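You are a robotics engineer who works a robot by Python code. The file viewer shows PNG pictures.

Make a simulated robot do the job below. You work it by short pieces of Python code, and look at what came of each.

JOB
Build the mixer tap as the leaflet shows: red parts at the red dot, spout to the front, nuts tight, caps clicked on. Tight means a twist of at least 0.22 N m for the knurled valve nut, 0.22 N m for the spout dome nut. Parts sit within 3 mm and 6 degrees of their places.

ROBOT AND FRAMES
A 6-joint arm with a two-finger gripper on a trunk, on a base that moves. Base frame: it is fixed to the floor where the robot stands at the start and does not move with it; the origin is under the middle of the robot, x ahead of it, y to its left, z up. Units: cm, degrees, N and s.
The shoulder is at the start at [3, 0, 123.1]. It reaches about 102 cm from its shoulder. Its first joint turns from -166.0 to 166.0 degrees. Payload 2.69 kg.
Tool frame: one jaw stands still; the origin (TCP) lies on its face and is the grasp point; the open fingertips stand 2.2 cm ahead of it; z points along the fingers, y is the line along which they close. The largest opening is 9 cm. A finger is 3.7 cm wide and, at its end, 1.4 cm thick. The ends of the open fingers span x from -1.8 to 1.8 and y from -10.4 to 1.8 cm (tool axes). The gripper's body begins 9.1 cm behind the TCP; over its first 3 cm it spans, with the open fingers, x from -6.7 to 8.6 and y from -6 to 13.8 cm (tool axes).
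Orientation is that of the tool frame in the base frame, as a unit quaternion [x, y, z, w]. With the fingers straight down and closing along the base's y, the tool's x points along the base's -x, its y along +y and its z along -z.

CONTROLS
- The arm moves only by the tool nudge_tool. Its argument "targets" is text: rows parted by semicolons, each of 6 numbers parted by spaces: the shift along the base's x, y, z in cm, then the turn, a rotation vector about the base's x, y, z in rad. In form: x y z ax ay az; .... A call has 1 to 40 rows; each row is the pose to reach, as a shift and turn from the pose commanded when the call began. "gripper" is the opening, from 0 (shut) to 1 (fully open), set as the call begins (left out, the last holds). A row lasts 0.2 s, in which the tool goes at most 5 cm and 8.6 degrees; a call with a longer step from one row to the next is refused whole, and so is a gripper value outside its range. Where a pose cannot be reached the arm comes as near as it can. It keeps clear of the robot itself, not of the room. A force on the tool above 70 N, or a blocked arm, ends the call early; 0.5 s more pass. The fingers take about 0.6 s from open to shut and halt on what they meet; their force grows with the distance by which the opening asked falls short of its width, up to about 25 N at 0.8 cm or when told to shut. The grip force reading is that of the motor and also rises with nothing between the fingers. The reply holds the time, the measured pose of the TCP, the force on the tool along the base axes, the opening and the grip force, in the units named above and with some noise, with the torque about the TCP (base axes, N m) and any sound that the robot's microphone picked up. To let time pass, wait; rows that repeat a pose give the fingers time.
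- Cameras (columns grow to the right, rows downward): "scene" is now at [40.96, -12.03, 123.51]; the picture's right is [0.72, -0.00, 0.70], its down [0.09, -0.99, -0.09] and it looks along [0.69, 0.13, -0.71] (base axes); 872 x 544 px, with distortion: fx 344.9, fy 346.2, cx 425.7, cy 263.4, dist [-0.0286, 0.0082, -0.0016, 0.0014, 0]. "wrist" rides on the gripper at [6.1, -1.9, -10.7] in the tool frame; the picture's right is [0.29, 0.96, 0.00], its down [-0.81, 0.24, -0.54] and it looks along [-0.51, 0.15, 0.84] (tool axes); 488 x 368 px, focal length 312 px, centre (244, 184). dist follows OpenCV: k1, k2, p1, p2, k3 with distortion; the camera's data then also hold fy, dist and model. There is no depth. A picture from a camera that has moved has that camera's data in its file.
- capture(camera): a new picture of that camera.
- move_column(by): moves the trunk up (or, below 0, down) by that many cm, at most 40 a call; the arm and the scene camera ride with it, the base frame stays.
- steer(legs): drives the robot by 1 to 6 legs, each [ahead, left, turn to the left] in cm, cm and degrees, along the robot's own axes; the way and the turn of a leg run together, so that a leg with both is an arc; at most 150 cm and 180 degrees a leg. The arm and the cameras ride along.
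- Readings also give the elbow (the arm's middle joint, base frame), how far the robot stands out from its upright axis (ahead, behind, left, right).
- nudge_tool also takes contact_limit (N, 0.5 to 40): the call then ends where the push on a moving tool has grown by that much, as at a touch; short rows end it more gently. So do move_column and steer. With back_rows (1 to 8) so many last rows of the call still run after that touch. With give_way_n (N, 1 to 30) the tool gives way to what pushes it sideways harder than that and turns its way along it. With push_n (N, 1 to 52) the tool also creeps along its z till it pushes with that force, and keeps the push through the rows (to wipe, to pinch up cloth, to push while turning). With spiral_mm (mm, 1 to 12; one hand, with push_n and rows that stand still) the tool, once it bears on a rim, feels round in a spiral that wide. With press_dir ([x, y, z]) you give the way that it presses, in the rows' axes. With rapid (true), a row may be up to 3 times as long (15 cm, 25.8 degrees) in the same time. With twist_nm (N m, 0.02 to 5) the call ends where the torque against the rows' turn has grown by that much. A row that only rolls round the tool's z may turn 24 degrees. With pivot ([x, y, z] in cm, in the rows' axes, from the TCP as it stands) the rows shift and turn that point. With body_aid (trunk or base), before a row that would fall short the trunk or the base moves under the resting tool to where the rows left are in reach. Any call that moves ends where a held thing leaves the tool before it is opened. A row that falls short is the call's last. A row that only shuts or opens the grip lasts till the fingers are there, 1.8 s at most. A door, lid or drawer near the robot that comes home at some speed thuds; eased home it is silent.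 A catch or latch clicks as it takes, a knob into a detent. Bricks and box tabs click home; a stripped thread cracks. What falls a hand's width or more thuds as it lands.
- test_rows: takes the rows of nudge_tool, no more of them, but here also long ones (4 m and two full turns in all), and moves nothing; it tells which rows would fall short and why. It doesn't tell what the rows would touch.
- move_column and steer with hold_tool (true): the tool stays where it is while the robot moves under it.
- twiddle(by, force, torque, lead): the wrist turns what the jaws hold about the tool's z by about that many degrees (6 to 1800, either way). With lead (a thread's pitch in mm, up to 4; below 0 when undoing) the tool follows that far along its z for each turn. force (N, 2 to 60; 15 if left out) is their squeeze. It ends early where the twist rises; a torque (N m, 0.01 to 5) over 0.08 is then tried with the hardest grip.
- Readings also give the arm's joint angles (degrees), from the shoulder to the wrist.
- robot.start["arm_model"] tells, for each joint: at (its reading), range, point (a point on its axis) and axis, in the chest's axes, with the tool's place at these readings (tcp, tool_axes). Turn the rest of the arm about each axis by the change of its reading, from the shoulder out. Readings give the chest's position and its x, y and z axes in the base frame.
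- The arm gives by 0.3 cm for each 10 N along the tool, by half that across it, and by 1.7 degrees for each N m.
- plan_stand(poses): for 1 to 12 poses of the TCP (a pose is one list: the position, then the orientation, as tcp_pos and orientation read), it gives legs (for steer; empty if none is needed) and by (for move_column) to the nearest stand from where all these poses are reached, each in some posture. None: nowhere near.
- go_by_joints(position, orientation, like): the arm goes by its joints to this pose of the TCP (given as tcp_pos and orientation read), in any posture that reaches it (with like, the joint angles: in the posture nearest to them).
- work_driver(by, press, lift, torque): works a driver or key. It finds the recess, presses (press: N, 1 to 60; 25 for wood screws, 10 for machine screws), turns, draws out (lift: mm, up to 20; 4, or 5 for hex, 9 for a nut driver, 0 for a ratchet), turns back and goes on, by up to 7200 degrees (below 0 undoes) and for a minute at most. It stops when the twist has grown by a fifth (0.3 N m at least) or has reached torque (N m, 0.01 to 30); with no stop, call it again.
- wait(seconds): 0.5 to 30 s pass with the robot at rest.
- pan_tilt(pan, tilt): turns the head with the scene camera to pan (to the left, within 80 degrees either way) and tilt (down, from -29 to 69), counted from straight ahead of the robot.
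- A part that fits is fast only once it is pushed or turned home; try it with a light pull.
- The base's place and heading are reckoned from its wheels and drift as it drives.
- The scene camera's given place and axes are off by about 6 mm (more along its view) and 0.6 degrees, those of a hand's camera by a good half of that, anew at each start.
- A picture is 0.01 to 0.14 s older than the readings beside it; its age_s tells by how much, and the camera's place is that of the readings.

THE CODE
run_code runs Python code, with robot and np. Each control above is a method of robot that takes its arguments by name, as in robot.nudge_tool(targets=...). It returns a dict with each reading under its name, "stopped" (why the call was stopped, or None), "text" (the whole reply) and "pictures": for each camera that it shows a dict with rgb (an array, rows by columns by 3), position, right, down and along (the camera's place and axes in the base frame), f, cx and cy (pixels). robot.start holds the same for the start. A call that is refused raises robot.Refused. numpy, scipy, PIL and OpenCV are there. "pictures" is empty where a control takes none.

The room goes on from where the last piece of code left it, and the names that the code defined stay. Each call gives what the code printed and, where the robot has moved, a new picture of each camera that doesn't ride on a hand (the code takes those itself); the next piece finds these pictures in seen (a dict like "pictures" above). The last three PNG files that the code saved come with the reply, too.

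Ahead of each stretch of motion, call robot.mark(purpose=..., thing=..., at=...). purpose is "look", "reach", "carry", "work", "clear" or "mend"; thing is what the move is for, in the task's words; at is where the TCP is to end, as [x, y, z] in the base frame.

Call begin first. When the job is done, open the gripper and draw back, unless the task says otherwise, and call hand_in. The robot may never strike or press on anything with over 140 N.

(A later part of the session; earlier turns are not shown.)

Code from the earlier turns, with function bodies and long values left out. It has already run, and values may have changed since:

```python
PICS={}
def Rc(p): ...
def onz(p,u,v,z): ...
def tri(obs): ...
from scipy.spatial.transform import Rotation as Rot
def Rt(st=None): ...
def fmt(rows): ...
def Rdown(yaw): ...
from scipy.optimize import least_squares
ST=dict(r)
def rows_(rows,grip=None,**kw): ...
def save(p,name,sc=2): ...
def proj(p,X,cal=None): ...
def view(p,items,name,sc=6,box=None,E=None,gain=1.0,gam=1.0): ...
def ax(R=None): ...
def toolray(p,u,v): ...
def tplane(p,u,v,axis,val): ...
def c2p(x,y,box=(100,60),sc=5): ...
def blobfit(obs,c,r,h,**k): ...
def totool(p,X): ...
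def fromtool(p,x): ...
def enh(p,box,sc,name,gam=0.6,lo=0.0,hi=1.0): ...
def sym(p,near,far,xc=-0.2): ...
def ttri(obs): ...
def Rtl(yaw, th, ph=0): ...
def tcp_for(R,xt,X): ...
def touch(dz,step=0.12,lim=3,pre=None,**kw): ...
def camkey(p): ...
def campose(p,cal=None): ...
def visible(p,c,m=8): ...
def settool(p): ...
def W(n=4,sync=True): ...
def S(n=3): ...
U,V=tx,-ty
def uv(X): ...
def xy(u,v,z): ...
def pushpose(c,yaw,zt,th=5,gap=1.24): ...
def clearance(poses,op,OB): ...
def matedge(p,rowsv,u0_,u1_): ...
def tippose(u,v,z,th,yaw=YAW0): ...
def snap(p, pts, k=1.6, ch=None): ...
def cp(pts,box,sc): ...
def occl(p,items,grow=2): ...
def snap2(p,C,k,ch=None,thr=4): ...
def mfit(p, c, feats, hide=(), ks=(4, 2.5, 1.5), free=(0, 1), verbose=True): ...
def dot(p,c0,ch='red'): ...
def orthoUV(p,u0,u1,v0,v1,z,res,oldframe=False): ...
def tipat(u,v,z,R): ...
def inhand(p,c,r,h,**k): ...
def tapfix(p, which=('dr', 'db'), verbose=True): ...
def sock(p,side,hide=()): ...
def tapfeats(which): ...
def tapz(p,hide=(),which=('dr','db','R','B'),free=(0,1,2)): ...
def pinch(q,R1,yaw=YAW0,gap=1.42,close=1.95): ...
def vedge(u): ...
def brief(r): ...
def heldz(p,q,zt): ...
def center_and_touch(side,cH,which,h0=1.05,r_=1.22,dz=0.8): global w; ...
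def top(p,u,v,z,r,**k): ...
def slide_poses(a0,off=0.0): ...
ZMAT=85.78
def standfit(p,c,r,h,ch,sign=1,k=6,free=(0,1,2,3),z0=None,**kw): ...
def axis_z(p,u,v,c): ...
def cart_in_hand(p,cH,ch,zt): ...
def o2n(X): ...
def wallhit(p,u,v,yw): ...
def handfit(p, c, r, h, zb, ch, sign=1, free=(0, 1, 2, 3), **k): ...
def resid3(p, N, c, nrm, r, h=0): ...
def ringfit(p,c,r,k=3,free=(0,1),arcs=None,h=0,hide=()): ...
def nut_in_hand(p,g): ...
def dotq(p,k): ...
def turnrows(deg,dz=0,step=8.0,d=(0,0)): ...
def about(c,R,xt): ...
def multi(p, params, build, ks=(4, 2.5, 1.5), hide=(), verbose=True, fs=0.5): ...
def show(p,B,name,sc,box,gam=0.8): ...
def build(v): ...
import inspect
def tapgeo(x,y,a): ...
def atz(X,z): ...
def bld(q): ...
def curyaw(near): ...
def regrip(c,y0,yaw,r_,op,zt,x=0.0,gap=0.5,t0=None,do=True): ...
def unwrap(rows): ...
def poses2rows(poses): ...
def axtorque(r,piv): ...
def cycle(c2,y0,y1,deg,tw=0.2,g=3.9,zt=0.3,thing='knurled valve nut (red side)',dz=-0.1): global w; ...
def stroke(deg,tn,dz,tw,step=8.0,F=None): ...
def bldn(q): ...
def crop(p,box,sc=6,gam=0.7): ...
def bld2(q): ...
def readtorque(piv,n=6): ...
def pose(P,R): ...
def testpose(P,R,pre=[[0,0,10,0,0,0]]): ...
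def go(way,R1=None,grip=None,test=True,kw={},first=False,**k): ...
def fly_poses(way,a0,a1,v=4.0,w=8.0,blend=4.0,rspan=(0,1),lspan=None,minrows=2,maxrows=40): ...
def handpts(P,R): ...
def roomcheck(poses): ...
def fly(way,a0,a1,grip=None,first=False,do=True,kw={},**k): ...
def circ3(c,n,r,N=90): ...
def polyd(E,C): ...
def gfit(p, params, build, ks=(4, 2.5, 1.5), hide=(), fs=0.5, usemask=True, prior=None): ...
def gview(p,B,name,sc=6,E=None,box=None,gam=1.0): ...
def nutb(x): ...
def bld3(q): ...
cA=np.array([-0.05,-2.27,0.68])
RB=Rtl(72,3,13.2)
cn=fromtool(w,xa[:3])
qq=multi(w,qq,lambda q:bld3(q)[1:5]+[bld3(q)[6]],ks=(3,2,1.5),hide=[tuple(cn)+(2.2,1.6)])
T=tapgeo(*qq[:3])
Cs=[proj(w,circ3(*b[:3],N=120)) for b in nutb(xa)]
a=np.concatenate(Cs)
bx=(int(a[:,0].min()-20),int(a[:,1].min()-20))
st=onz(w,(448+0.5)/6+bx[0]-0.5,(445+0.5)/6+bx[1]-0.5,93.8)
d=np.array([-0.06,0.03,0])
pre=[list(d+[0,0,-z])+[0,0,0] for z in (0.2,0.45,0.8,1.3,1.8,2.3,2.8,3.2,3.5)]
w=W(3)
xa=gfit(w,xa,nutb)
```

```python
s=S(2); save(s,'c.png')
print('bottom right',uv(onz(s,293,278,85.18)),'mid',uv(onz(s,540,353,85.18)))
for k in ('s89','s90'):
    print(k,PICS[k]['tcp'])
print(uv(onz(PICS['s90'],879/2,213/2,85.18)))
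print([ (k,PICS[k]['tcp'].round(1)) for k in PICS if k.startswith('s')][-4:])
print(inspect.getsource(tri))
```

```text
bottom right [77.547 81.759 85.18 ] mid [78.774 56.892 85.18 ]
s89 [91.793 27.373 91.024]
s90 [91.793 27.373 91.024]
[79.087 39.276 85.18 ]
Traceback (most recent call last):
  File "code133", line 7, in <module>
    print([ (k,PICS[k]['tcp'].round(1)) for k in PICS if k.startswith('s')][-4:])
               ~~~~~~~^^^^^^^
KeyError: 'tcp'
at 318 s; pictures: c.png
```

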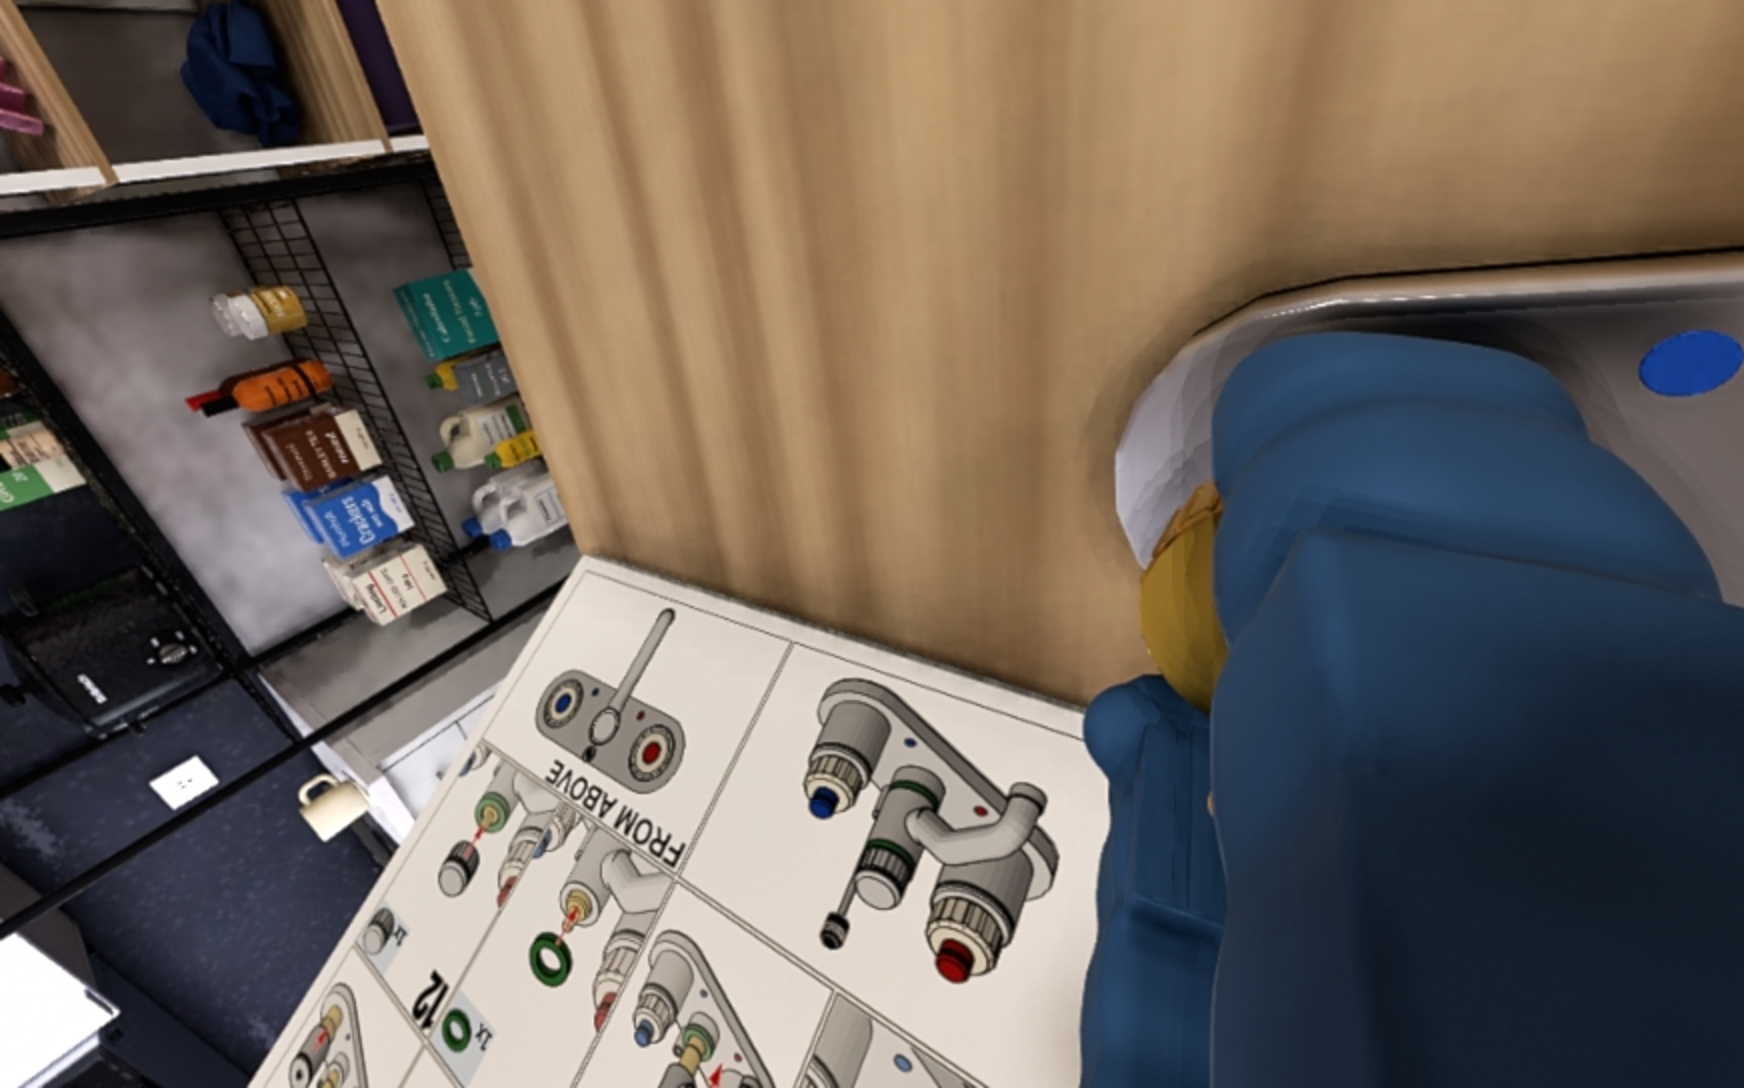

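```python
o,_=campose(s)
for px in [(585,556),(470,742),(358,925),(252,1085)]:
    X=onz(s,px[0]/2,px[1]/2,85.18); d=X-o; t=(81.759-o@V)/(d@V); print(uv(o+t*d))
cn=fromtool(w,xa[:3]); R_=Rt(); P_=np.array(ST['tcp_pos'])
ps=[(cn+Rot.from_euler('z',a,degrees=True).apply(P_-cn),Rot.from_euler('z',a,degrees=True)*R_) for a in np.arange(0,-273,-8)]
print([roomcheck([p])[1] for p in ps]); print(robot.test_rows(targets=fmt(poses2rows(ps[1:])))['text'])
```

```text
[77.576 81.759 85.229]
[72.382 81.759 93.614]
[ 68.018  81.759 100.619]
[ 64.995  81.759 106.044]
[np.float64(8.6), np.float64(8.1), np.float64(7.7), np.float64(7.4), np.float64(7.1), np.float64(6.6), np.float64(6.3), np.float64(6.0), np.float64(5.9), np.float64(5.4), np.float64(5.2), np.float64(4.7), np.float64(4.2), np.float64(3.4), np.float64(2.6), np.float64(2.0), np.float64(1.6), np.float64(1.5), np.float64(1.5), np.float64(1.8), np.float64(2.0), np.float64(2.1), np.float64(2.4), np.float64(2.8), np.float64(3.1), np.float64(3.6), np.float64(4.1), np.float64(4.7), np.float64(5.5), np.float64(6.1), np.float64(6.8), np.float64(7.7), np.float64(8.5), np.float64(8.7), np.float64(8.7)]
every row is in reach
at 318 s; pictures: scene
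```

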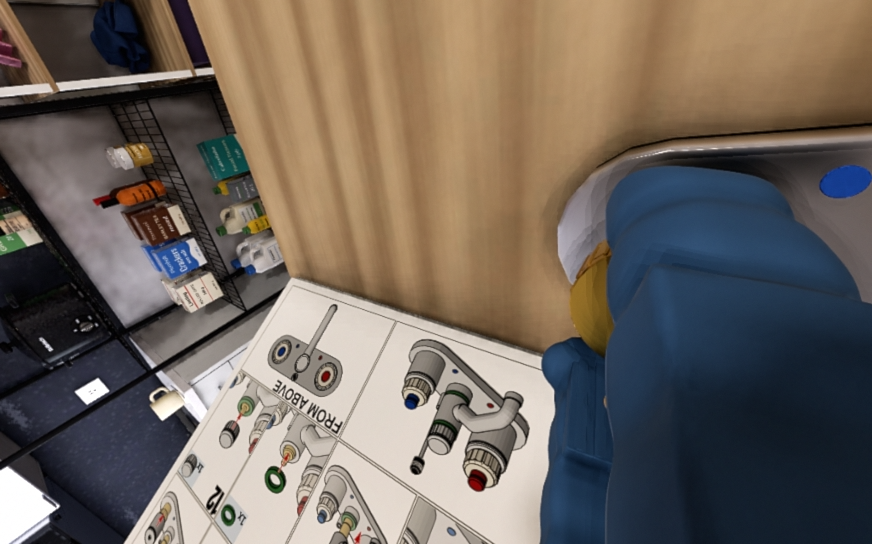

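```python
piv=Rt().apply([-0.035,-2.275,0.72])
robot.mark(purpose='work',thing='knurled valve nut (blue side)',at=[float(v) for v in ps[-1][0]])
rows=turnrows(-272,-0.13,8.0)
r=rows_(rows,pivot=[float(v) for v in piv],twist_nm=0.3); print('axis torque %.3f'%axtorque(r,Rt().apply([-0.035,-2.275,0.72])))
w=W(3); save(w,'c.png'); xa=gfit(w,xa,nutb); cn=fromtool(w,xa[:3]); print(cn)
```

```text
t 325.7 tcp [93.73, 42.22, 91.09] yaw 160.1 zax [-11.5   7. ] F [3.1, -4.9, -0.8] M [-0.13, -0.05, 0.1] open 4.3 gf 14.6 j7 119.4  
axis torque -0.008
gfit [ 0.028 -2.326  1.131  0.454 -0.128] [19, 27, 9, 15] med 0.3
[92.593 40.387 89.981]
at 326 s; pictures: scene, c.png
```

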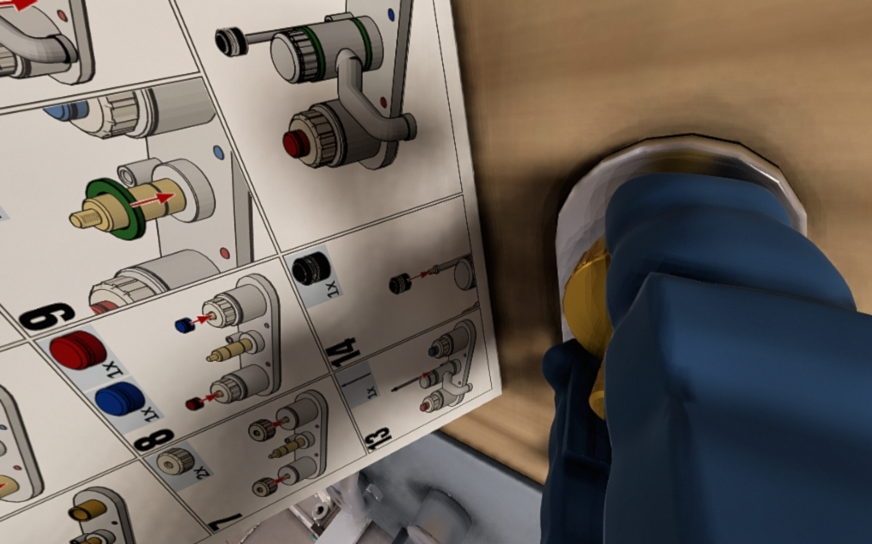

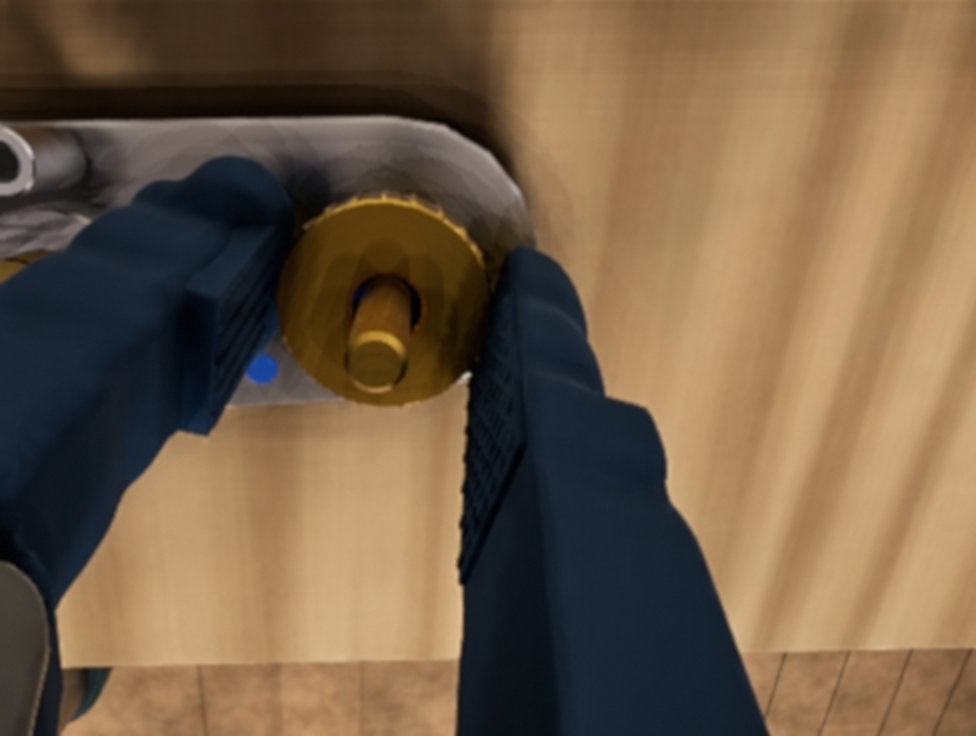

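```python
NUTF=[(0,2.08,0,(0,70)),(-0.08,2.19,0,(180,75))]
cn=mfit(w,atz(cn,90.48),NUTF,ks=(4,2,1.5)); t0=totool(w,cn); print(t0)
def regrip2(c,a0,yaw,r_,op,zt,t0,x=0.0,gap=0.5,do=True):
    y0=a0[0]; n=max(2,int(np.ceil(abs(yaw-y0)/8.2))); poses=[]
    R=Rt(); poses.append((about(c,R,[t0[0]*0.5+x*0.5,-r_-gap*0.7,t0[2]]),R))
    for i in range(1,n+1):
        f=i/n; g=max(0,1-i/14); R=Rtl(y0+(yaw-y0)*f,a0[1]*g,a0[2]*g); poses.append((about(c,R,[x,-r_-(gap if i<n else gap*0.7),zt+(t0[2]-zt)*g]),R))
    poses.append((about(c,R,[x,-r_-0.12,zt]),R)); rows=poses2rows(poses)
    t=robot.test_rows(targets=fmt(rows))['text']; print(len(rows),roomcheck(poses),t[:200]); assert 'every row' in t
    if do: return rows_(rows,grip=op)
def angles(near):
    m=Rt().as_matrix()
    s=least_squares(lambda a:(Rtl(*a)*Rt().inv()).as_rotvec(),[curyaw(near),0,0]); return s.x
a0=angles(-200); print(a0)
robot.mark(purpose='work',thing='knurled valve nut (blue side)',at=[float(v) for v in about(cn,Rdown(110),[0,-2.29,0.33])])
r=regrip2(cn,a0,110,2.17,5.4,0.33,t0)
w=W(3); save(w,'c.png'); c2=nut_in_hand(w,[0,-2.29,0.33]); print(c2)
```

```text
mfit [92.564 40.484 90.48 ] n [33, 32] med 0.13
[ 0.201 -2.222  0.663]
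[-199.841    2.686   13.236]
40 (np.float64(52.2), np.float64(0.9)) every row is in reach
t 334.2 tcp [94.74, 41.34, 90.86] yaw 110.1 zax [0.1 0.1] F [-1.8, -0.3, 0.1] M [-0.04, 0.03, 0.03] open 5.37 gf 0.1 j7 -159.0  
nut in hand [-0.112 -2.35   0.33 ]
[92.629 40.608 90.452]
at 334 s; pictures: scene, c.png
```

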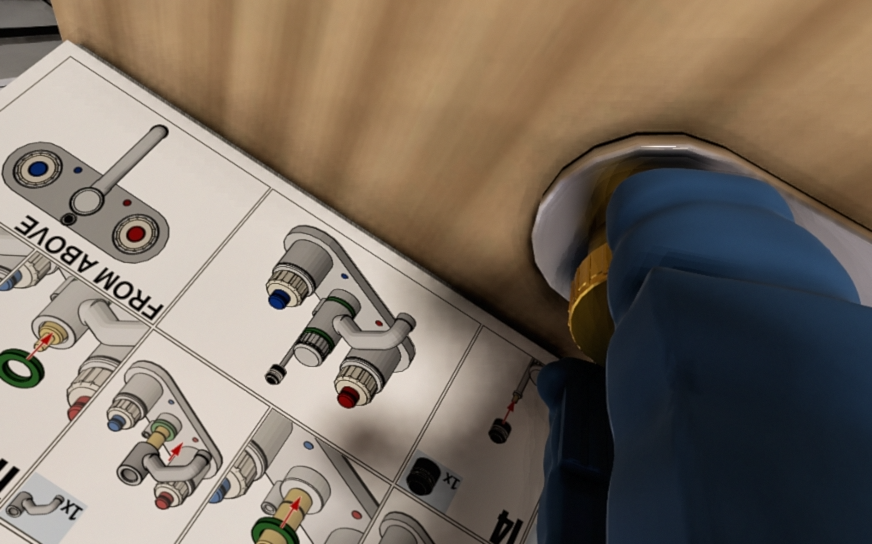

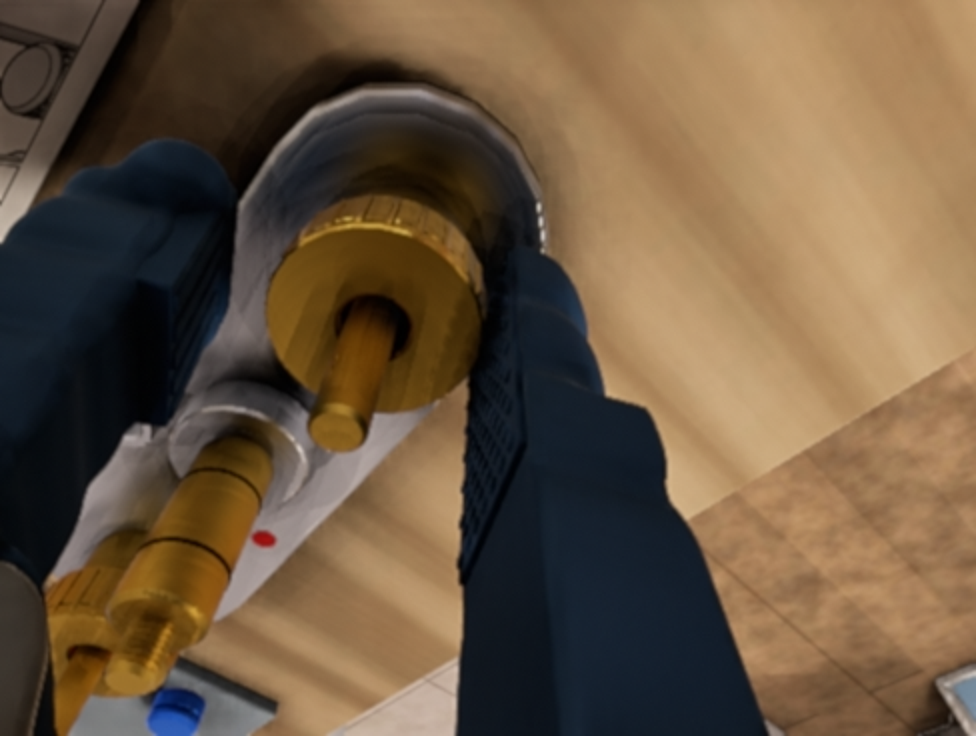

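```python
s=S(2); print(uv(onz(s,68,41,85.18)), uv(onz(s,520,340,85.18)))
tn=totool(w,c2)
r=rows_([list(Rt().apply([0,tn[1]+2.27,0]))]*2,grip=3.85)
w=W(3); c2=nut_in_hand(w,[tn[0],-2.23,0.33]); tn=totool(w,c2)
r=stroke(-312,tn,-0.09,0.28,F=r.get('mean force',r['ft_force']))
w=W(3); c2=nut_in_hand(w,tn); save(w,'c.png'); print(c2)
```

```text
[77.15  82.151 85.18 ] [78.169 51.395 85.18 ]
t 334.9 tcp [94.75, 41.38, 90.78] yaw 110.1 zax [ 0.  -0.2] F [2.2, 0.0, 1.1] M [0.0, 0.0, 0.01] open 4.38 gf 14.9 j7 -159.1  
nut in hand [-0.088 -2.274  0.33 ]
t 344.7 tcp [93.36, 42.43, 90.71] yaw 158.1 zax [0. 0.] F [2.5, -4.5, -0.4] M [-0.2, 0.09, 0.07] open 4.25 gf 11.7 j7 153.3  
axis torque -0.018
nut in hand [ 0.096 -2.225  0.33 ]
[92.274 40.5   90.463]
at 345 s; pictures: scene, c.png
```

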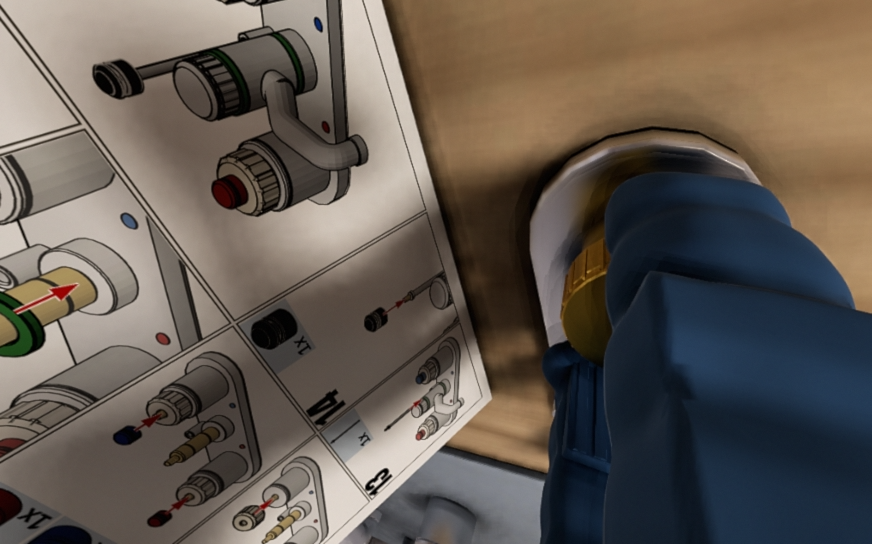

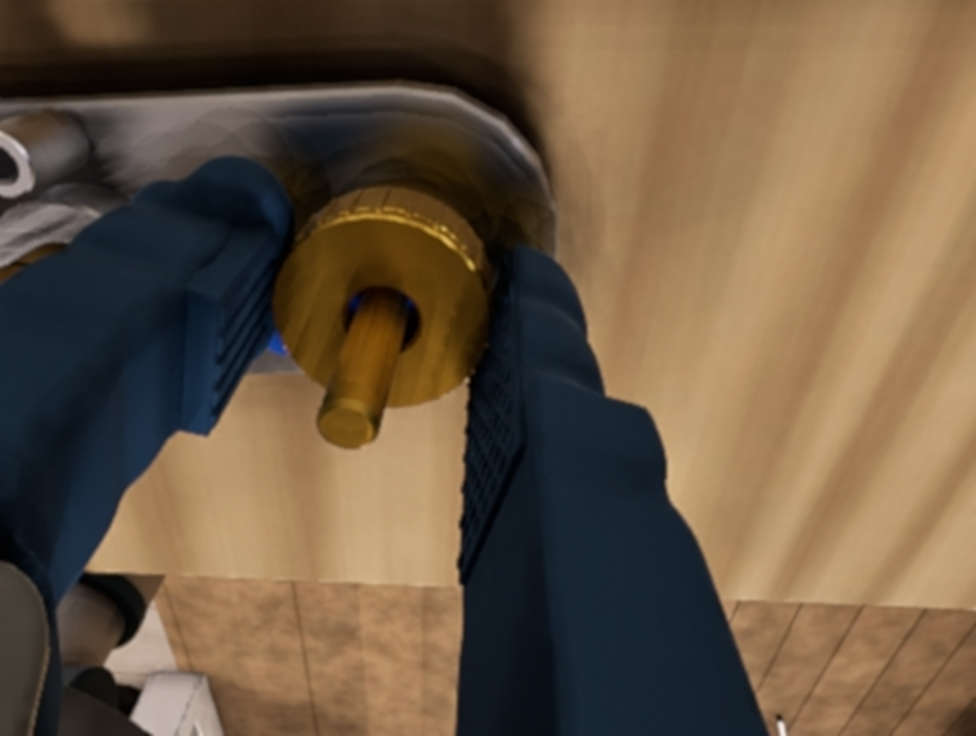

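```python
def cycle(c2,y0,y1,deg,tw=0.28,g=3.6,zt=0.4,thing='knurled valve nut (blue side)',dz=-0.09):
    global w
    robot.mark(purpose='work',thing=thing,at=[float(v) for v in about(c2,Rdown(y1+deg),[0,-2.22,zt])])
    r=regrip2(c2,[curyaw(y0),0,0],y1,2.17,5.4,zt,totool(w,c2))
    w=W(3); c3=nut_in_hand(w,[0,-2.27,zt]); tn=totool(w,c3)
    assert abs(tn[0])<0.35 and -2.5<tn[1]<-2.1
    r=rows_([list(Rt().apply([0,tn[1]+2.27,0]))]*2,grip=g)
    w=W(3); c3=nut_in_hand(w,[tn[0],-2.23,zt]); tn=totool(w,c3)
    r=stroke(deg,tn,dz,tw,F=r.get('mean force',r['ft_force']))
    w=W(3); c3=nut_in_hand(w,tn); print(c3); return c3,r
c2[2]=90.40
c2,r=cycle(c2,-202,108,-312)
save(w,'c.png')
```

```text
40 (np.float64(52.2), np.float64(0.3)) every row is in reach
t 353.0 tcp [94.57, 41.34, 90.72] yaw 107.8 zax [ 0.3 -0.1] F [0.2, -0.4, 0.1] M [0.03, 0.0, -0.01] open 5.36 gf 0.0 j7 -156.3  
nut in hand [-0.195 -2.304  0.401]
t 354.3 tcp [94.55, 41.25, 90.78] yaw 107.8 zax [ 0.5 -0.1] F [2.0, 0.3, 1.5] M [0.06, -0.01, 0.02] open 4.3 gf 24.6 j7 -155.9  
nut in hand [-0.131 -2.262  0.4  ]
t 362.5 tcp [93.21, 42.54, 90.58] yaw 155.8 zax [ 0.1 -0. ] F [0.1, -2.3, 0.1] M [-0.19, 0.08, 0.06] open 4.3 gf 24.5 j7 155.5  
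axis torque 0.039
nut in hand [-0.114 -2.264  0.4  ]
[92.358 40.551 90.341]
at 362 s; pictures: scene, c.png
```

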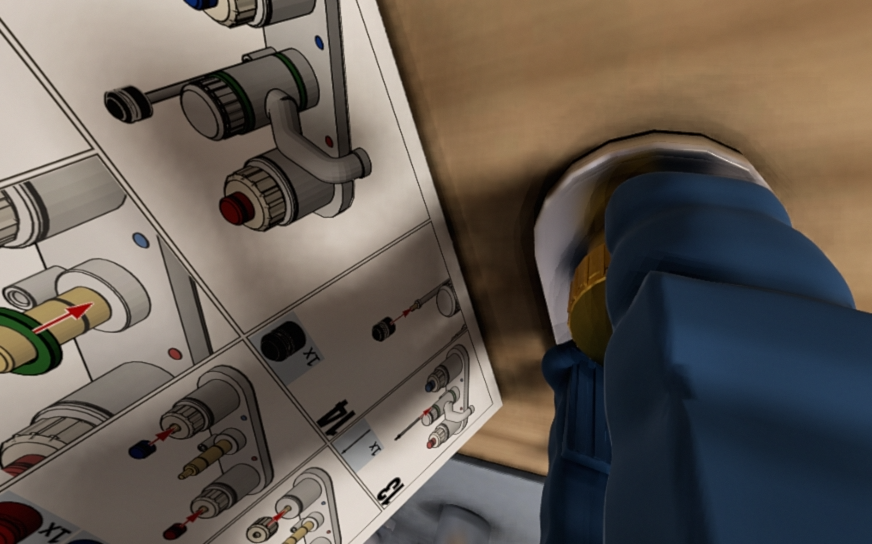

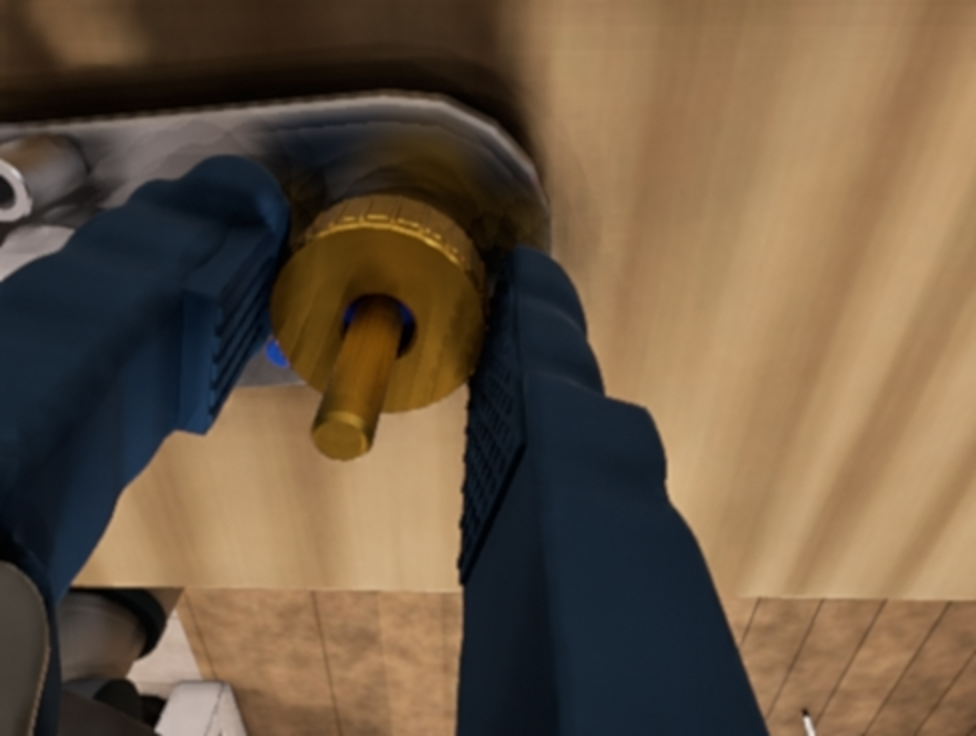

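```python
s=S(2); print(uv(onz(s,501,403,85.18)))
c2[2]=90.32
c2,r=cycle(c2,-204,108,-312,zt=0.45)
save(w,'c.png')
```

```text
[79.06  39.346 85.18 ]
Traceback (most recent call last):
  File "code139", line 4, in <module>
    c2,r=cycle(c2,-204,108,-312,zt=0.45)
         ~~~~~^^^^^^^^^^^^^^^^^^^^^^^^^^
  File "code138", line 5, in cycle
    r=regrip2(c2,[curyaw(y0),0,0],y1,2.17,5.4,zt,totool(w,c2))
  File "code136", line 10, in regrip2
    t=robot.test_rows(targets=fmt(rows))['text']; print(len(rows),roomcheck(poses),t[:200]); assert 'every row' in t
      ~~~~~~~~~~~~~~~^^^^^^^^^^^^^^^^^^^
Refused: the rows must be a list of 1 to 40 entries
at 362 s; pictures: none, as the robot has not moved
```

```python
c2,r=cycle(c2,-204,96,-296,zt=0.45)
save(w,'c.png')
```

```text
39 (np.float64(52.3), np.float64(0.4)) every row is in reach
t 370.7 tcp [94.64, 40.59, 90.74] yaw 96.0 zax [ 0.4 -0.1] F [-0.5, 0.7, 0.1] M [0.02, -0.02, -0.03] open 5.44 gf 0.1 j7 -143.9  
nut in hand [ 0.01  -2.308  0.45 ]
t 371.8 tcp [94.6, 40.6, 90.74] yaw 96.0 zax [ 0.5 -0.1] F [3.3, -0.5, 1.0] M [-0.01, 0.09, 0.01] open 4.28 gf 24.0 j7 -143.9  
nut in hand [-0.011 -2.267  0.45 ]
t 378.6 tcp [90.93, 41.85, 90.56] yaw -133.8 zax [-0.1 -0.2] F [1.2, -1.5, 1.3] M [0.12, 0.11, -0.21] open 4.25 gf 21.6 j7 87.2 STOP stopped in row 30: the torque grew by the amount asked; the commanded  
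axis torque -0.204
nut in hand [-0.    -2.248  0.45 ]
[92.459 40.361 90.144]
at 379 s; pictures: scene, c.png
```

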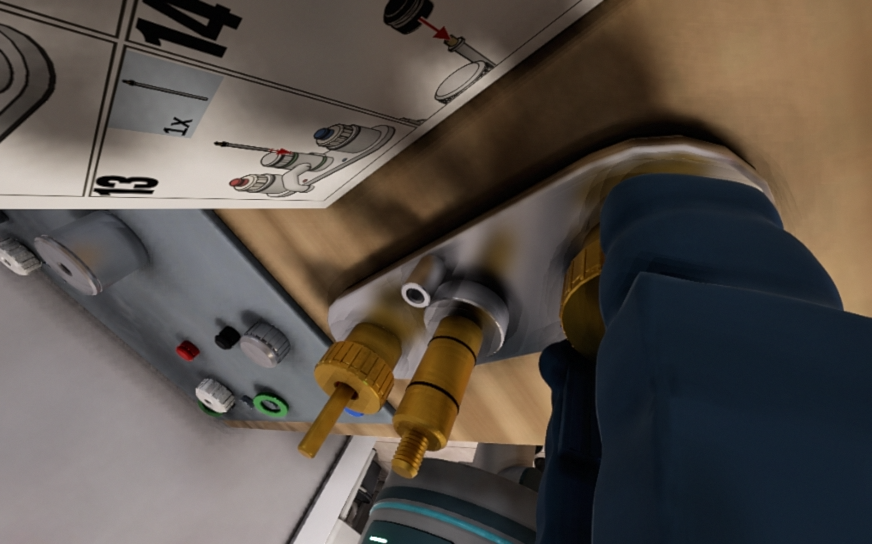

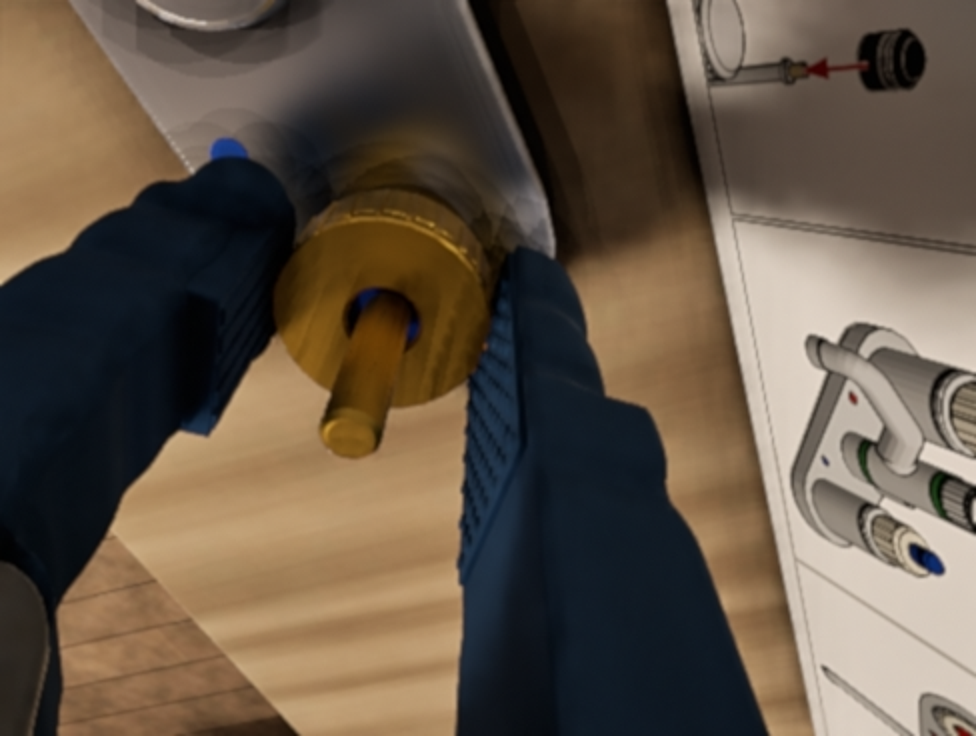

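```python
tn=totool(w,c2); piv=Rt().apply([tn[0],tn[1],0])
rows=turnrows(-1.8,0,0.6); rows+=[rows[-1]]*2
r=rows_(rows,pivot=[float(v) for v in piv]); print('axis torque %.3f'%axtorque(r,piv))
```

```text
t 379.6 tcp [90.94, 41.87, 90.55] yaw -134.2 zax [ 0.1 -0.2] F [1.6, -1.2, 2.1] M [-0.04, -0.02, 0.3] open 4.25 gf 22.6 j7 87.7  {'mean force': [1.16, -1.61, 1.45]}
axis torque 0.308
at 380 s; pictures: scene
```

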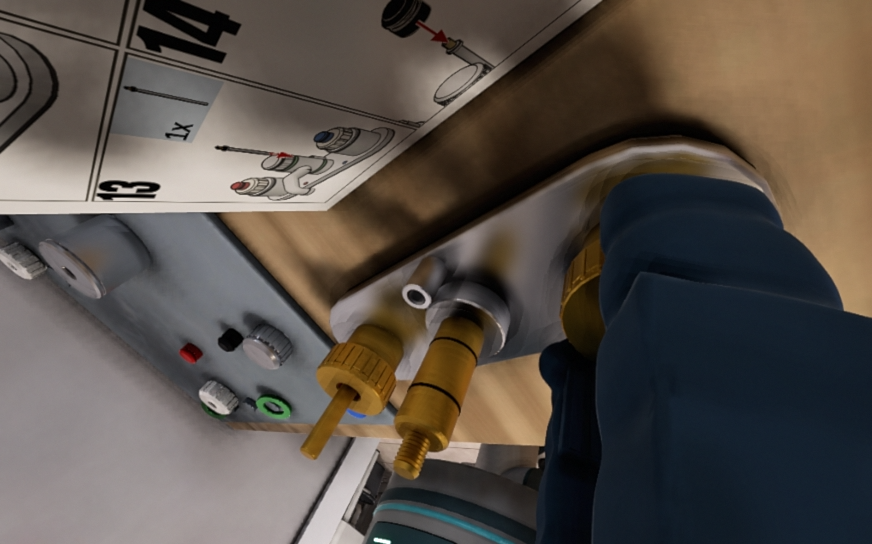

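```python
w=W(2); P0=np.array(ST['tcp_pos']); ya=Rt().apply([0,1,0]); a0=angles(-134)
SB=xy(71.7,17.3,90.2); R1=Rdown(-150); P1=about(SB,R1,[0,-3.2,4.5])
robot.mark(purpose='reach',thing='chrome shroud (first)',at=[float(v) for v in about(SB,R1,[0,-2.8,-0.6])])
way=[P0+ya*0.3+[0,0,0.8],atz(P0+ya*0.3,98.5),xy(85,27,98.5),atz(P1,97),P1]
r=fly(way,(a0[0],0,0),(-150,0,0),grip=6.7,first=True,rspan=(0.1,0.9),blend=3)
w=W(3); save(w,'c.png')
```

```text
18 rows; wall, leaflet (np.float64(26.7), np.float64(1.2)) 
t 384.9 tcp [71.86, 10.56, 94.86] yaw -150.5 zax [-0.   0.1] F [-0.4, 0.0, -0.5] M [-0.03, -0.02, 0.04] open 6.72 gf 0.1 j7 141.6
at 385 s; pictures: scene, c.png
```

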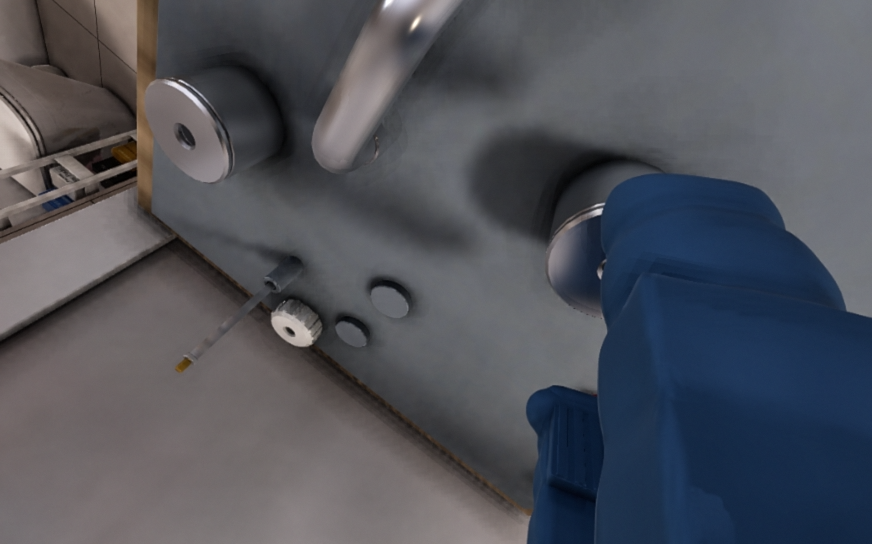

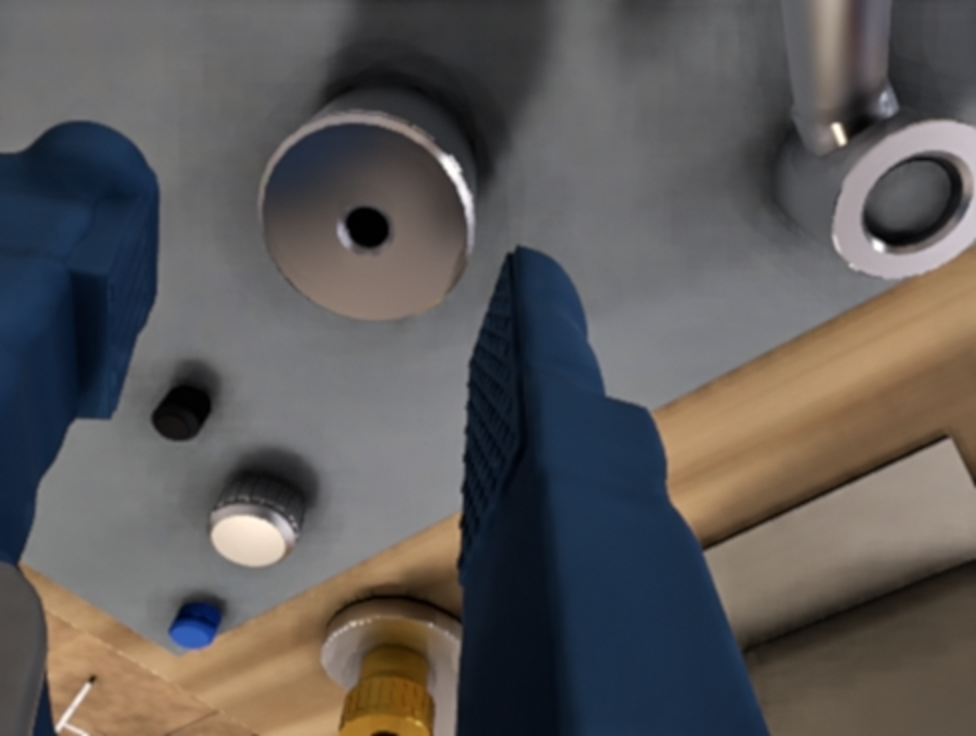

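```python
g=onz(w,365/2,229/2,90.2); print(g,uv(g))
Z=np.array([0,0,1.])
def shb(x):
    c=np.array(x[:3]); return [(c-0.15*Z,Z,x[3],(180,80)),(c,Z,x[4],(0,70)),(atz(c,ZMAT),Z,x[3],(0,45))]
xs=gfit(w,[g[0],g[1],90.2,2.73,2.55],shb); gview(w,shb(xs)+[(xs[:3],Z,0.53,None),(xs[:3],Z,0.68,None)],'c.png',E=gfit.E,gam=0.8)
```

```text
[73.244  7.739 90.2  ] [71.637 17.108 90.2  ]
gfit [73.208  7.736 90.317  2.608  2.556] [32, 35, 21] med 0.17
at 385 s; pictures: c.png
```

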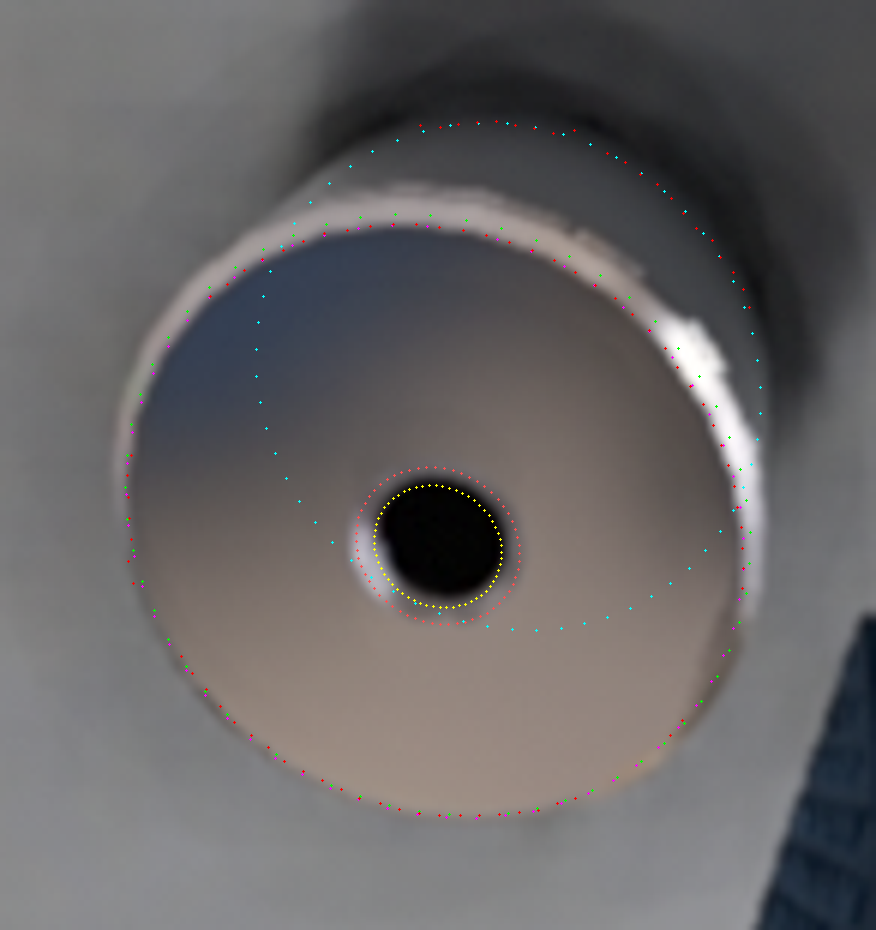

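```python
SB=np.array([73.21,7.74,90.25])
r=go([about(SB,R1,[0,-3.2,0.0]),about(SB,R1,[0,-2.9,-0.6])],R1,v=1.6,blend=0.5)
r=rows_([list(Rt().apply([0,-0.08,0]))]*2,grip=4.9)
w=W(3); save(w,'c.png')
def shh(x):
    Rm=Rot.from_quat(w['quat']); n=Rm.apply([x[3],x[4],-1]); n/=np.linalg.norm(n); c=fromtool(w,x[:3])
    return [(c,n,2.56,[(0,75),(180,60)]),(c-4.42*n,n,2.72,(0,40))]
xh=gfit(w,[0,-2.8,-0.6,0,0],shh,ks=(5,3,1.5)); gview(w,shh(xh)+[(fromtool(w,xh[:3]),Z,0.55,None)],'d.png',E=gfit.E,gam=0.8,sc=5)
```

```text
t 386.2 tcp [71.85, 10.07, 89.56] yaw -150.5 zax [-0.   0.1] F [0.0, 0.5, -0.3] M [-0.01, -0.02, -0.02] open 6.72 gf 0.0 j7 142.2  
t 387.5 tcp [71.87, 10.09, 89.56] yaw -150.6 zax [0.1 0.3] F [0.3, 0.9, -1.0] M [-0.01, -0.04, 0.02] open 5.49 gf 15.2 j7 142.3  
gfit [-0.087 -2.805 -0.744 -0.002  0.002] [68, 17] med 0.17
at 388 s; pictures: scene, c.png, d.png
```

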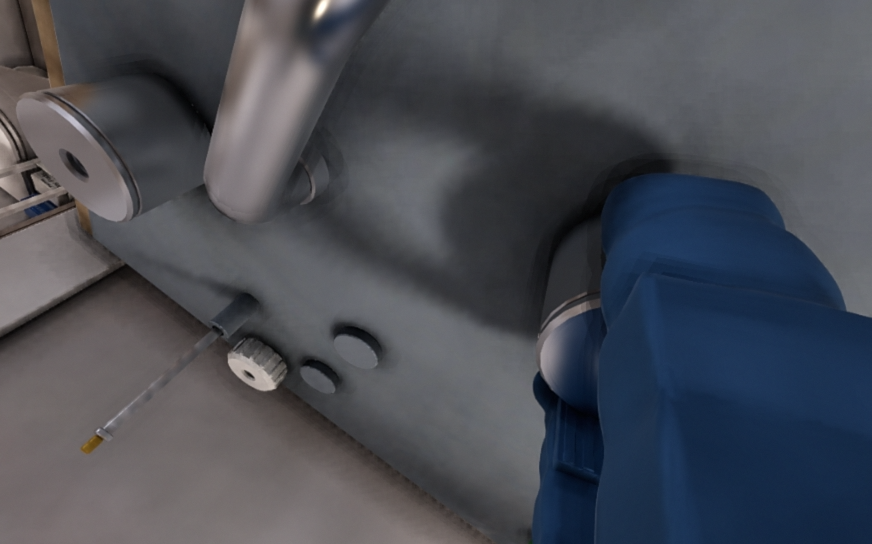

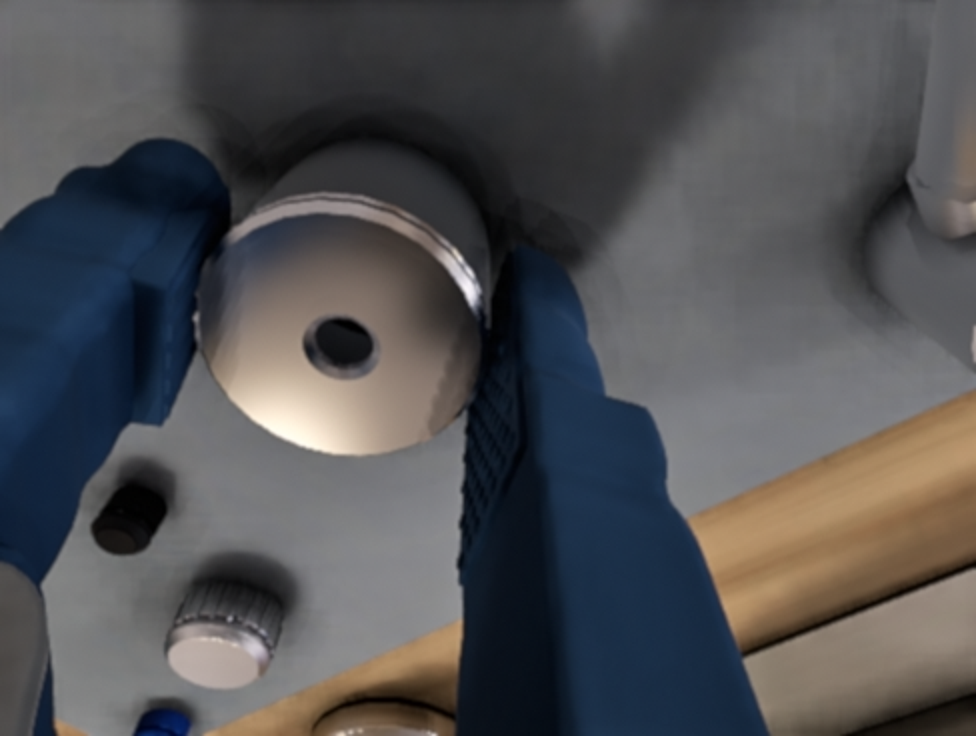

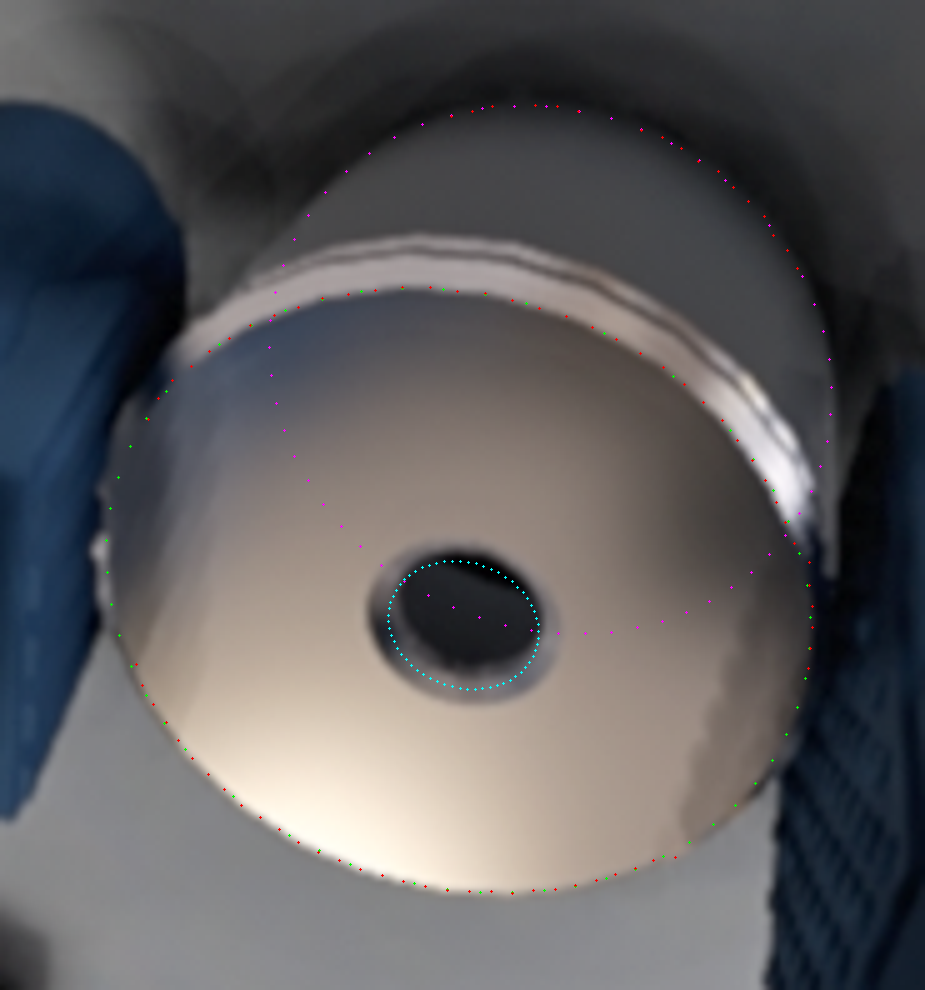

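```python
cS=xh[:3].copy(); T=tapgeo(92.2,32.7,87.5); R1=Rdown(-160)
P1=about(atz(T['R'],99.0),R1,cS); P0=np.array(ST['tcp_pos'])
robot.mark(purpose='carry',thing='chrome shroud (red side)',at=[float(v) for v in about(atz(T['R'],91.0),R1,cS)])
r=fly([atz(P0,96),atz(P0*0.5+P1*0.5,99.6),atz(P1,99.6),P1],(-150.5,0,0),(-160,0,0),blend=4)
w=W(3); save(w,'c.png'); xh=gfit(w,xh,shh,ks=(3,1.5))
```

```text
11 rows; wall, leaflet (np.float64(26.1), np.float64(2.8)) 
t 390.2 tcp [90.93, 27.68, 98.32] yaw -159.9 zax [0.1 0. ] F [0.1, -0.3, -2.3] M [0.06, 0.04, -0.01] open 5.49 gf 14.7 j7 125.8  
gfit [-0.059 -2.804 -0.798 -0.01   0.003] [59, 20] med 0.15
at 390 s; pictures: scene, c.png
```

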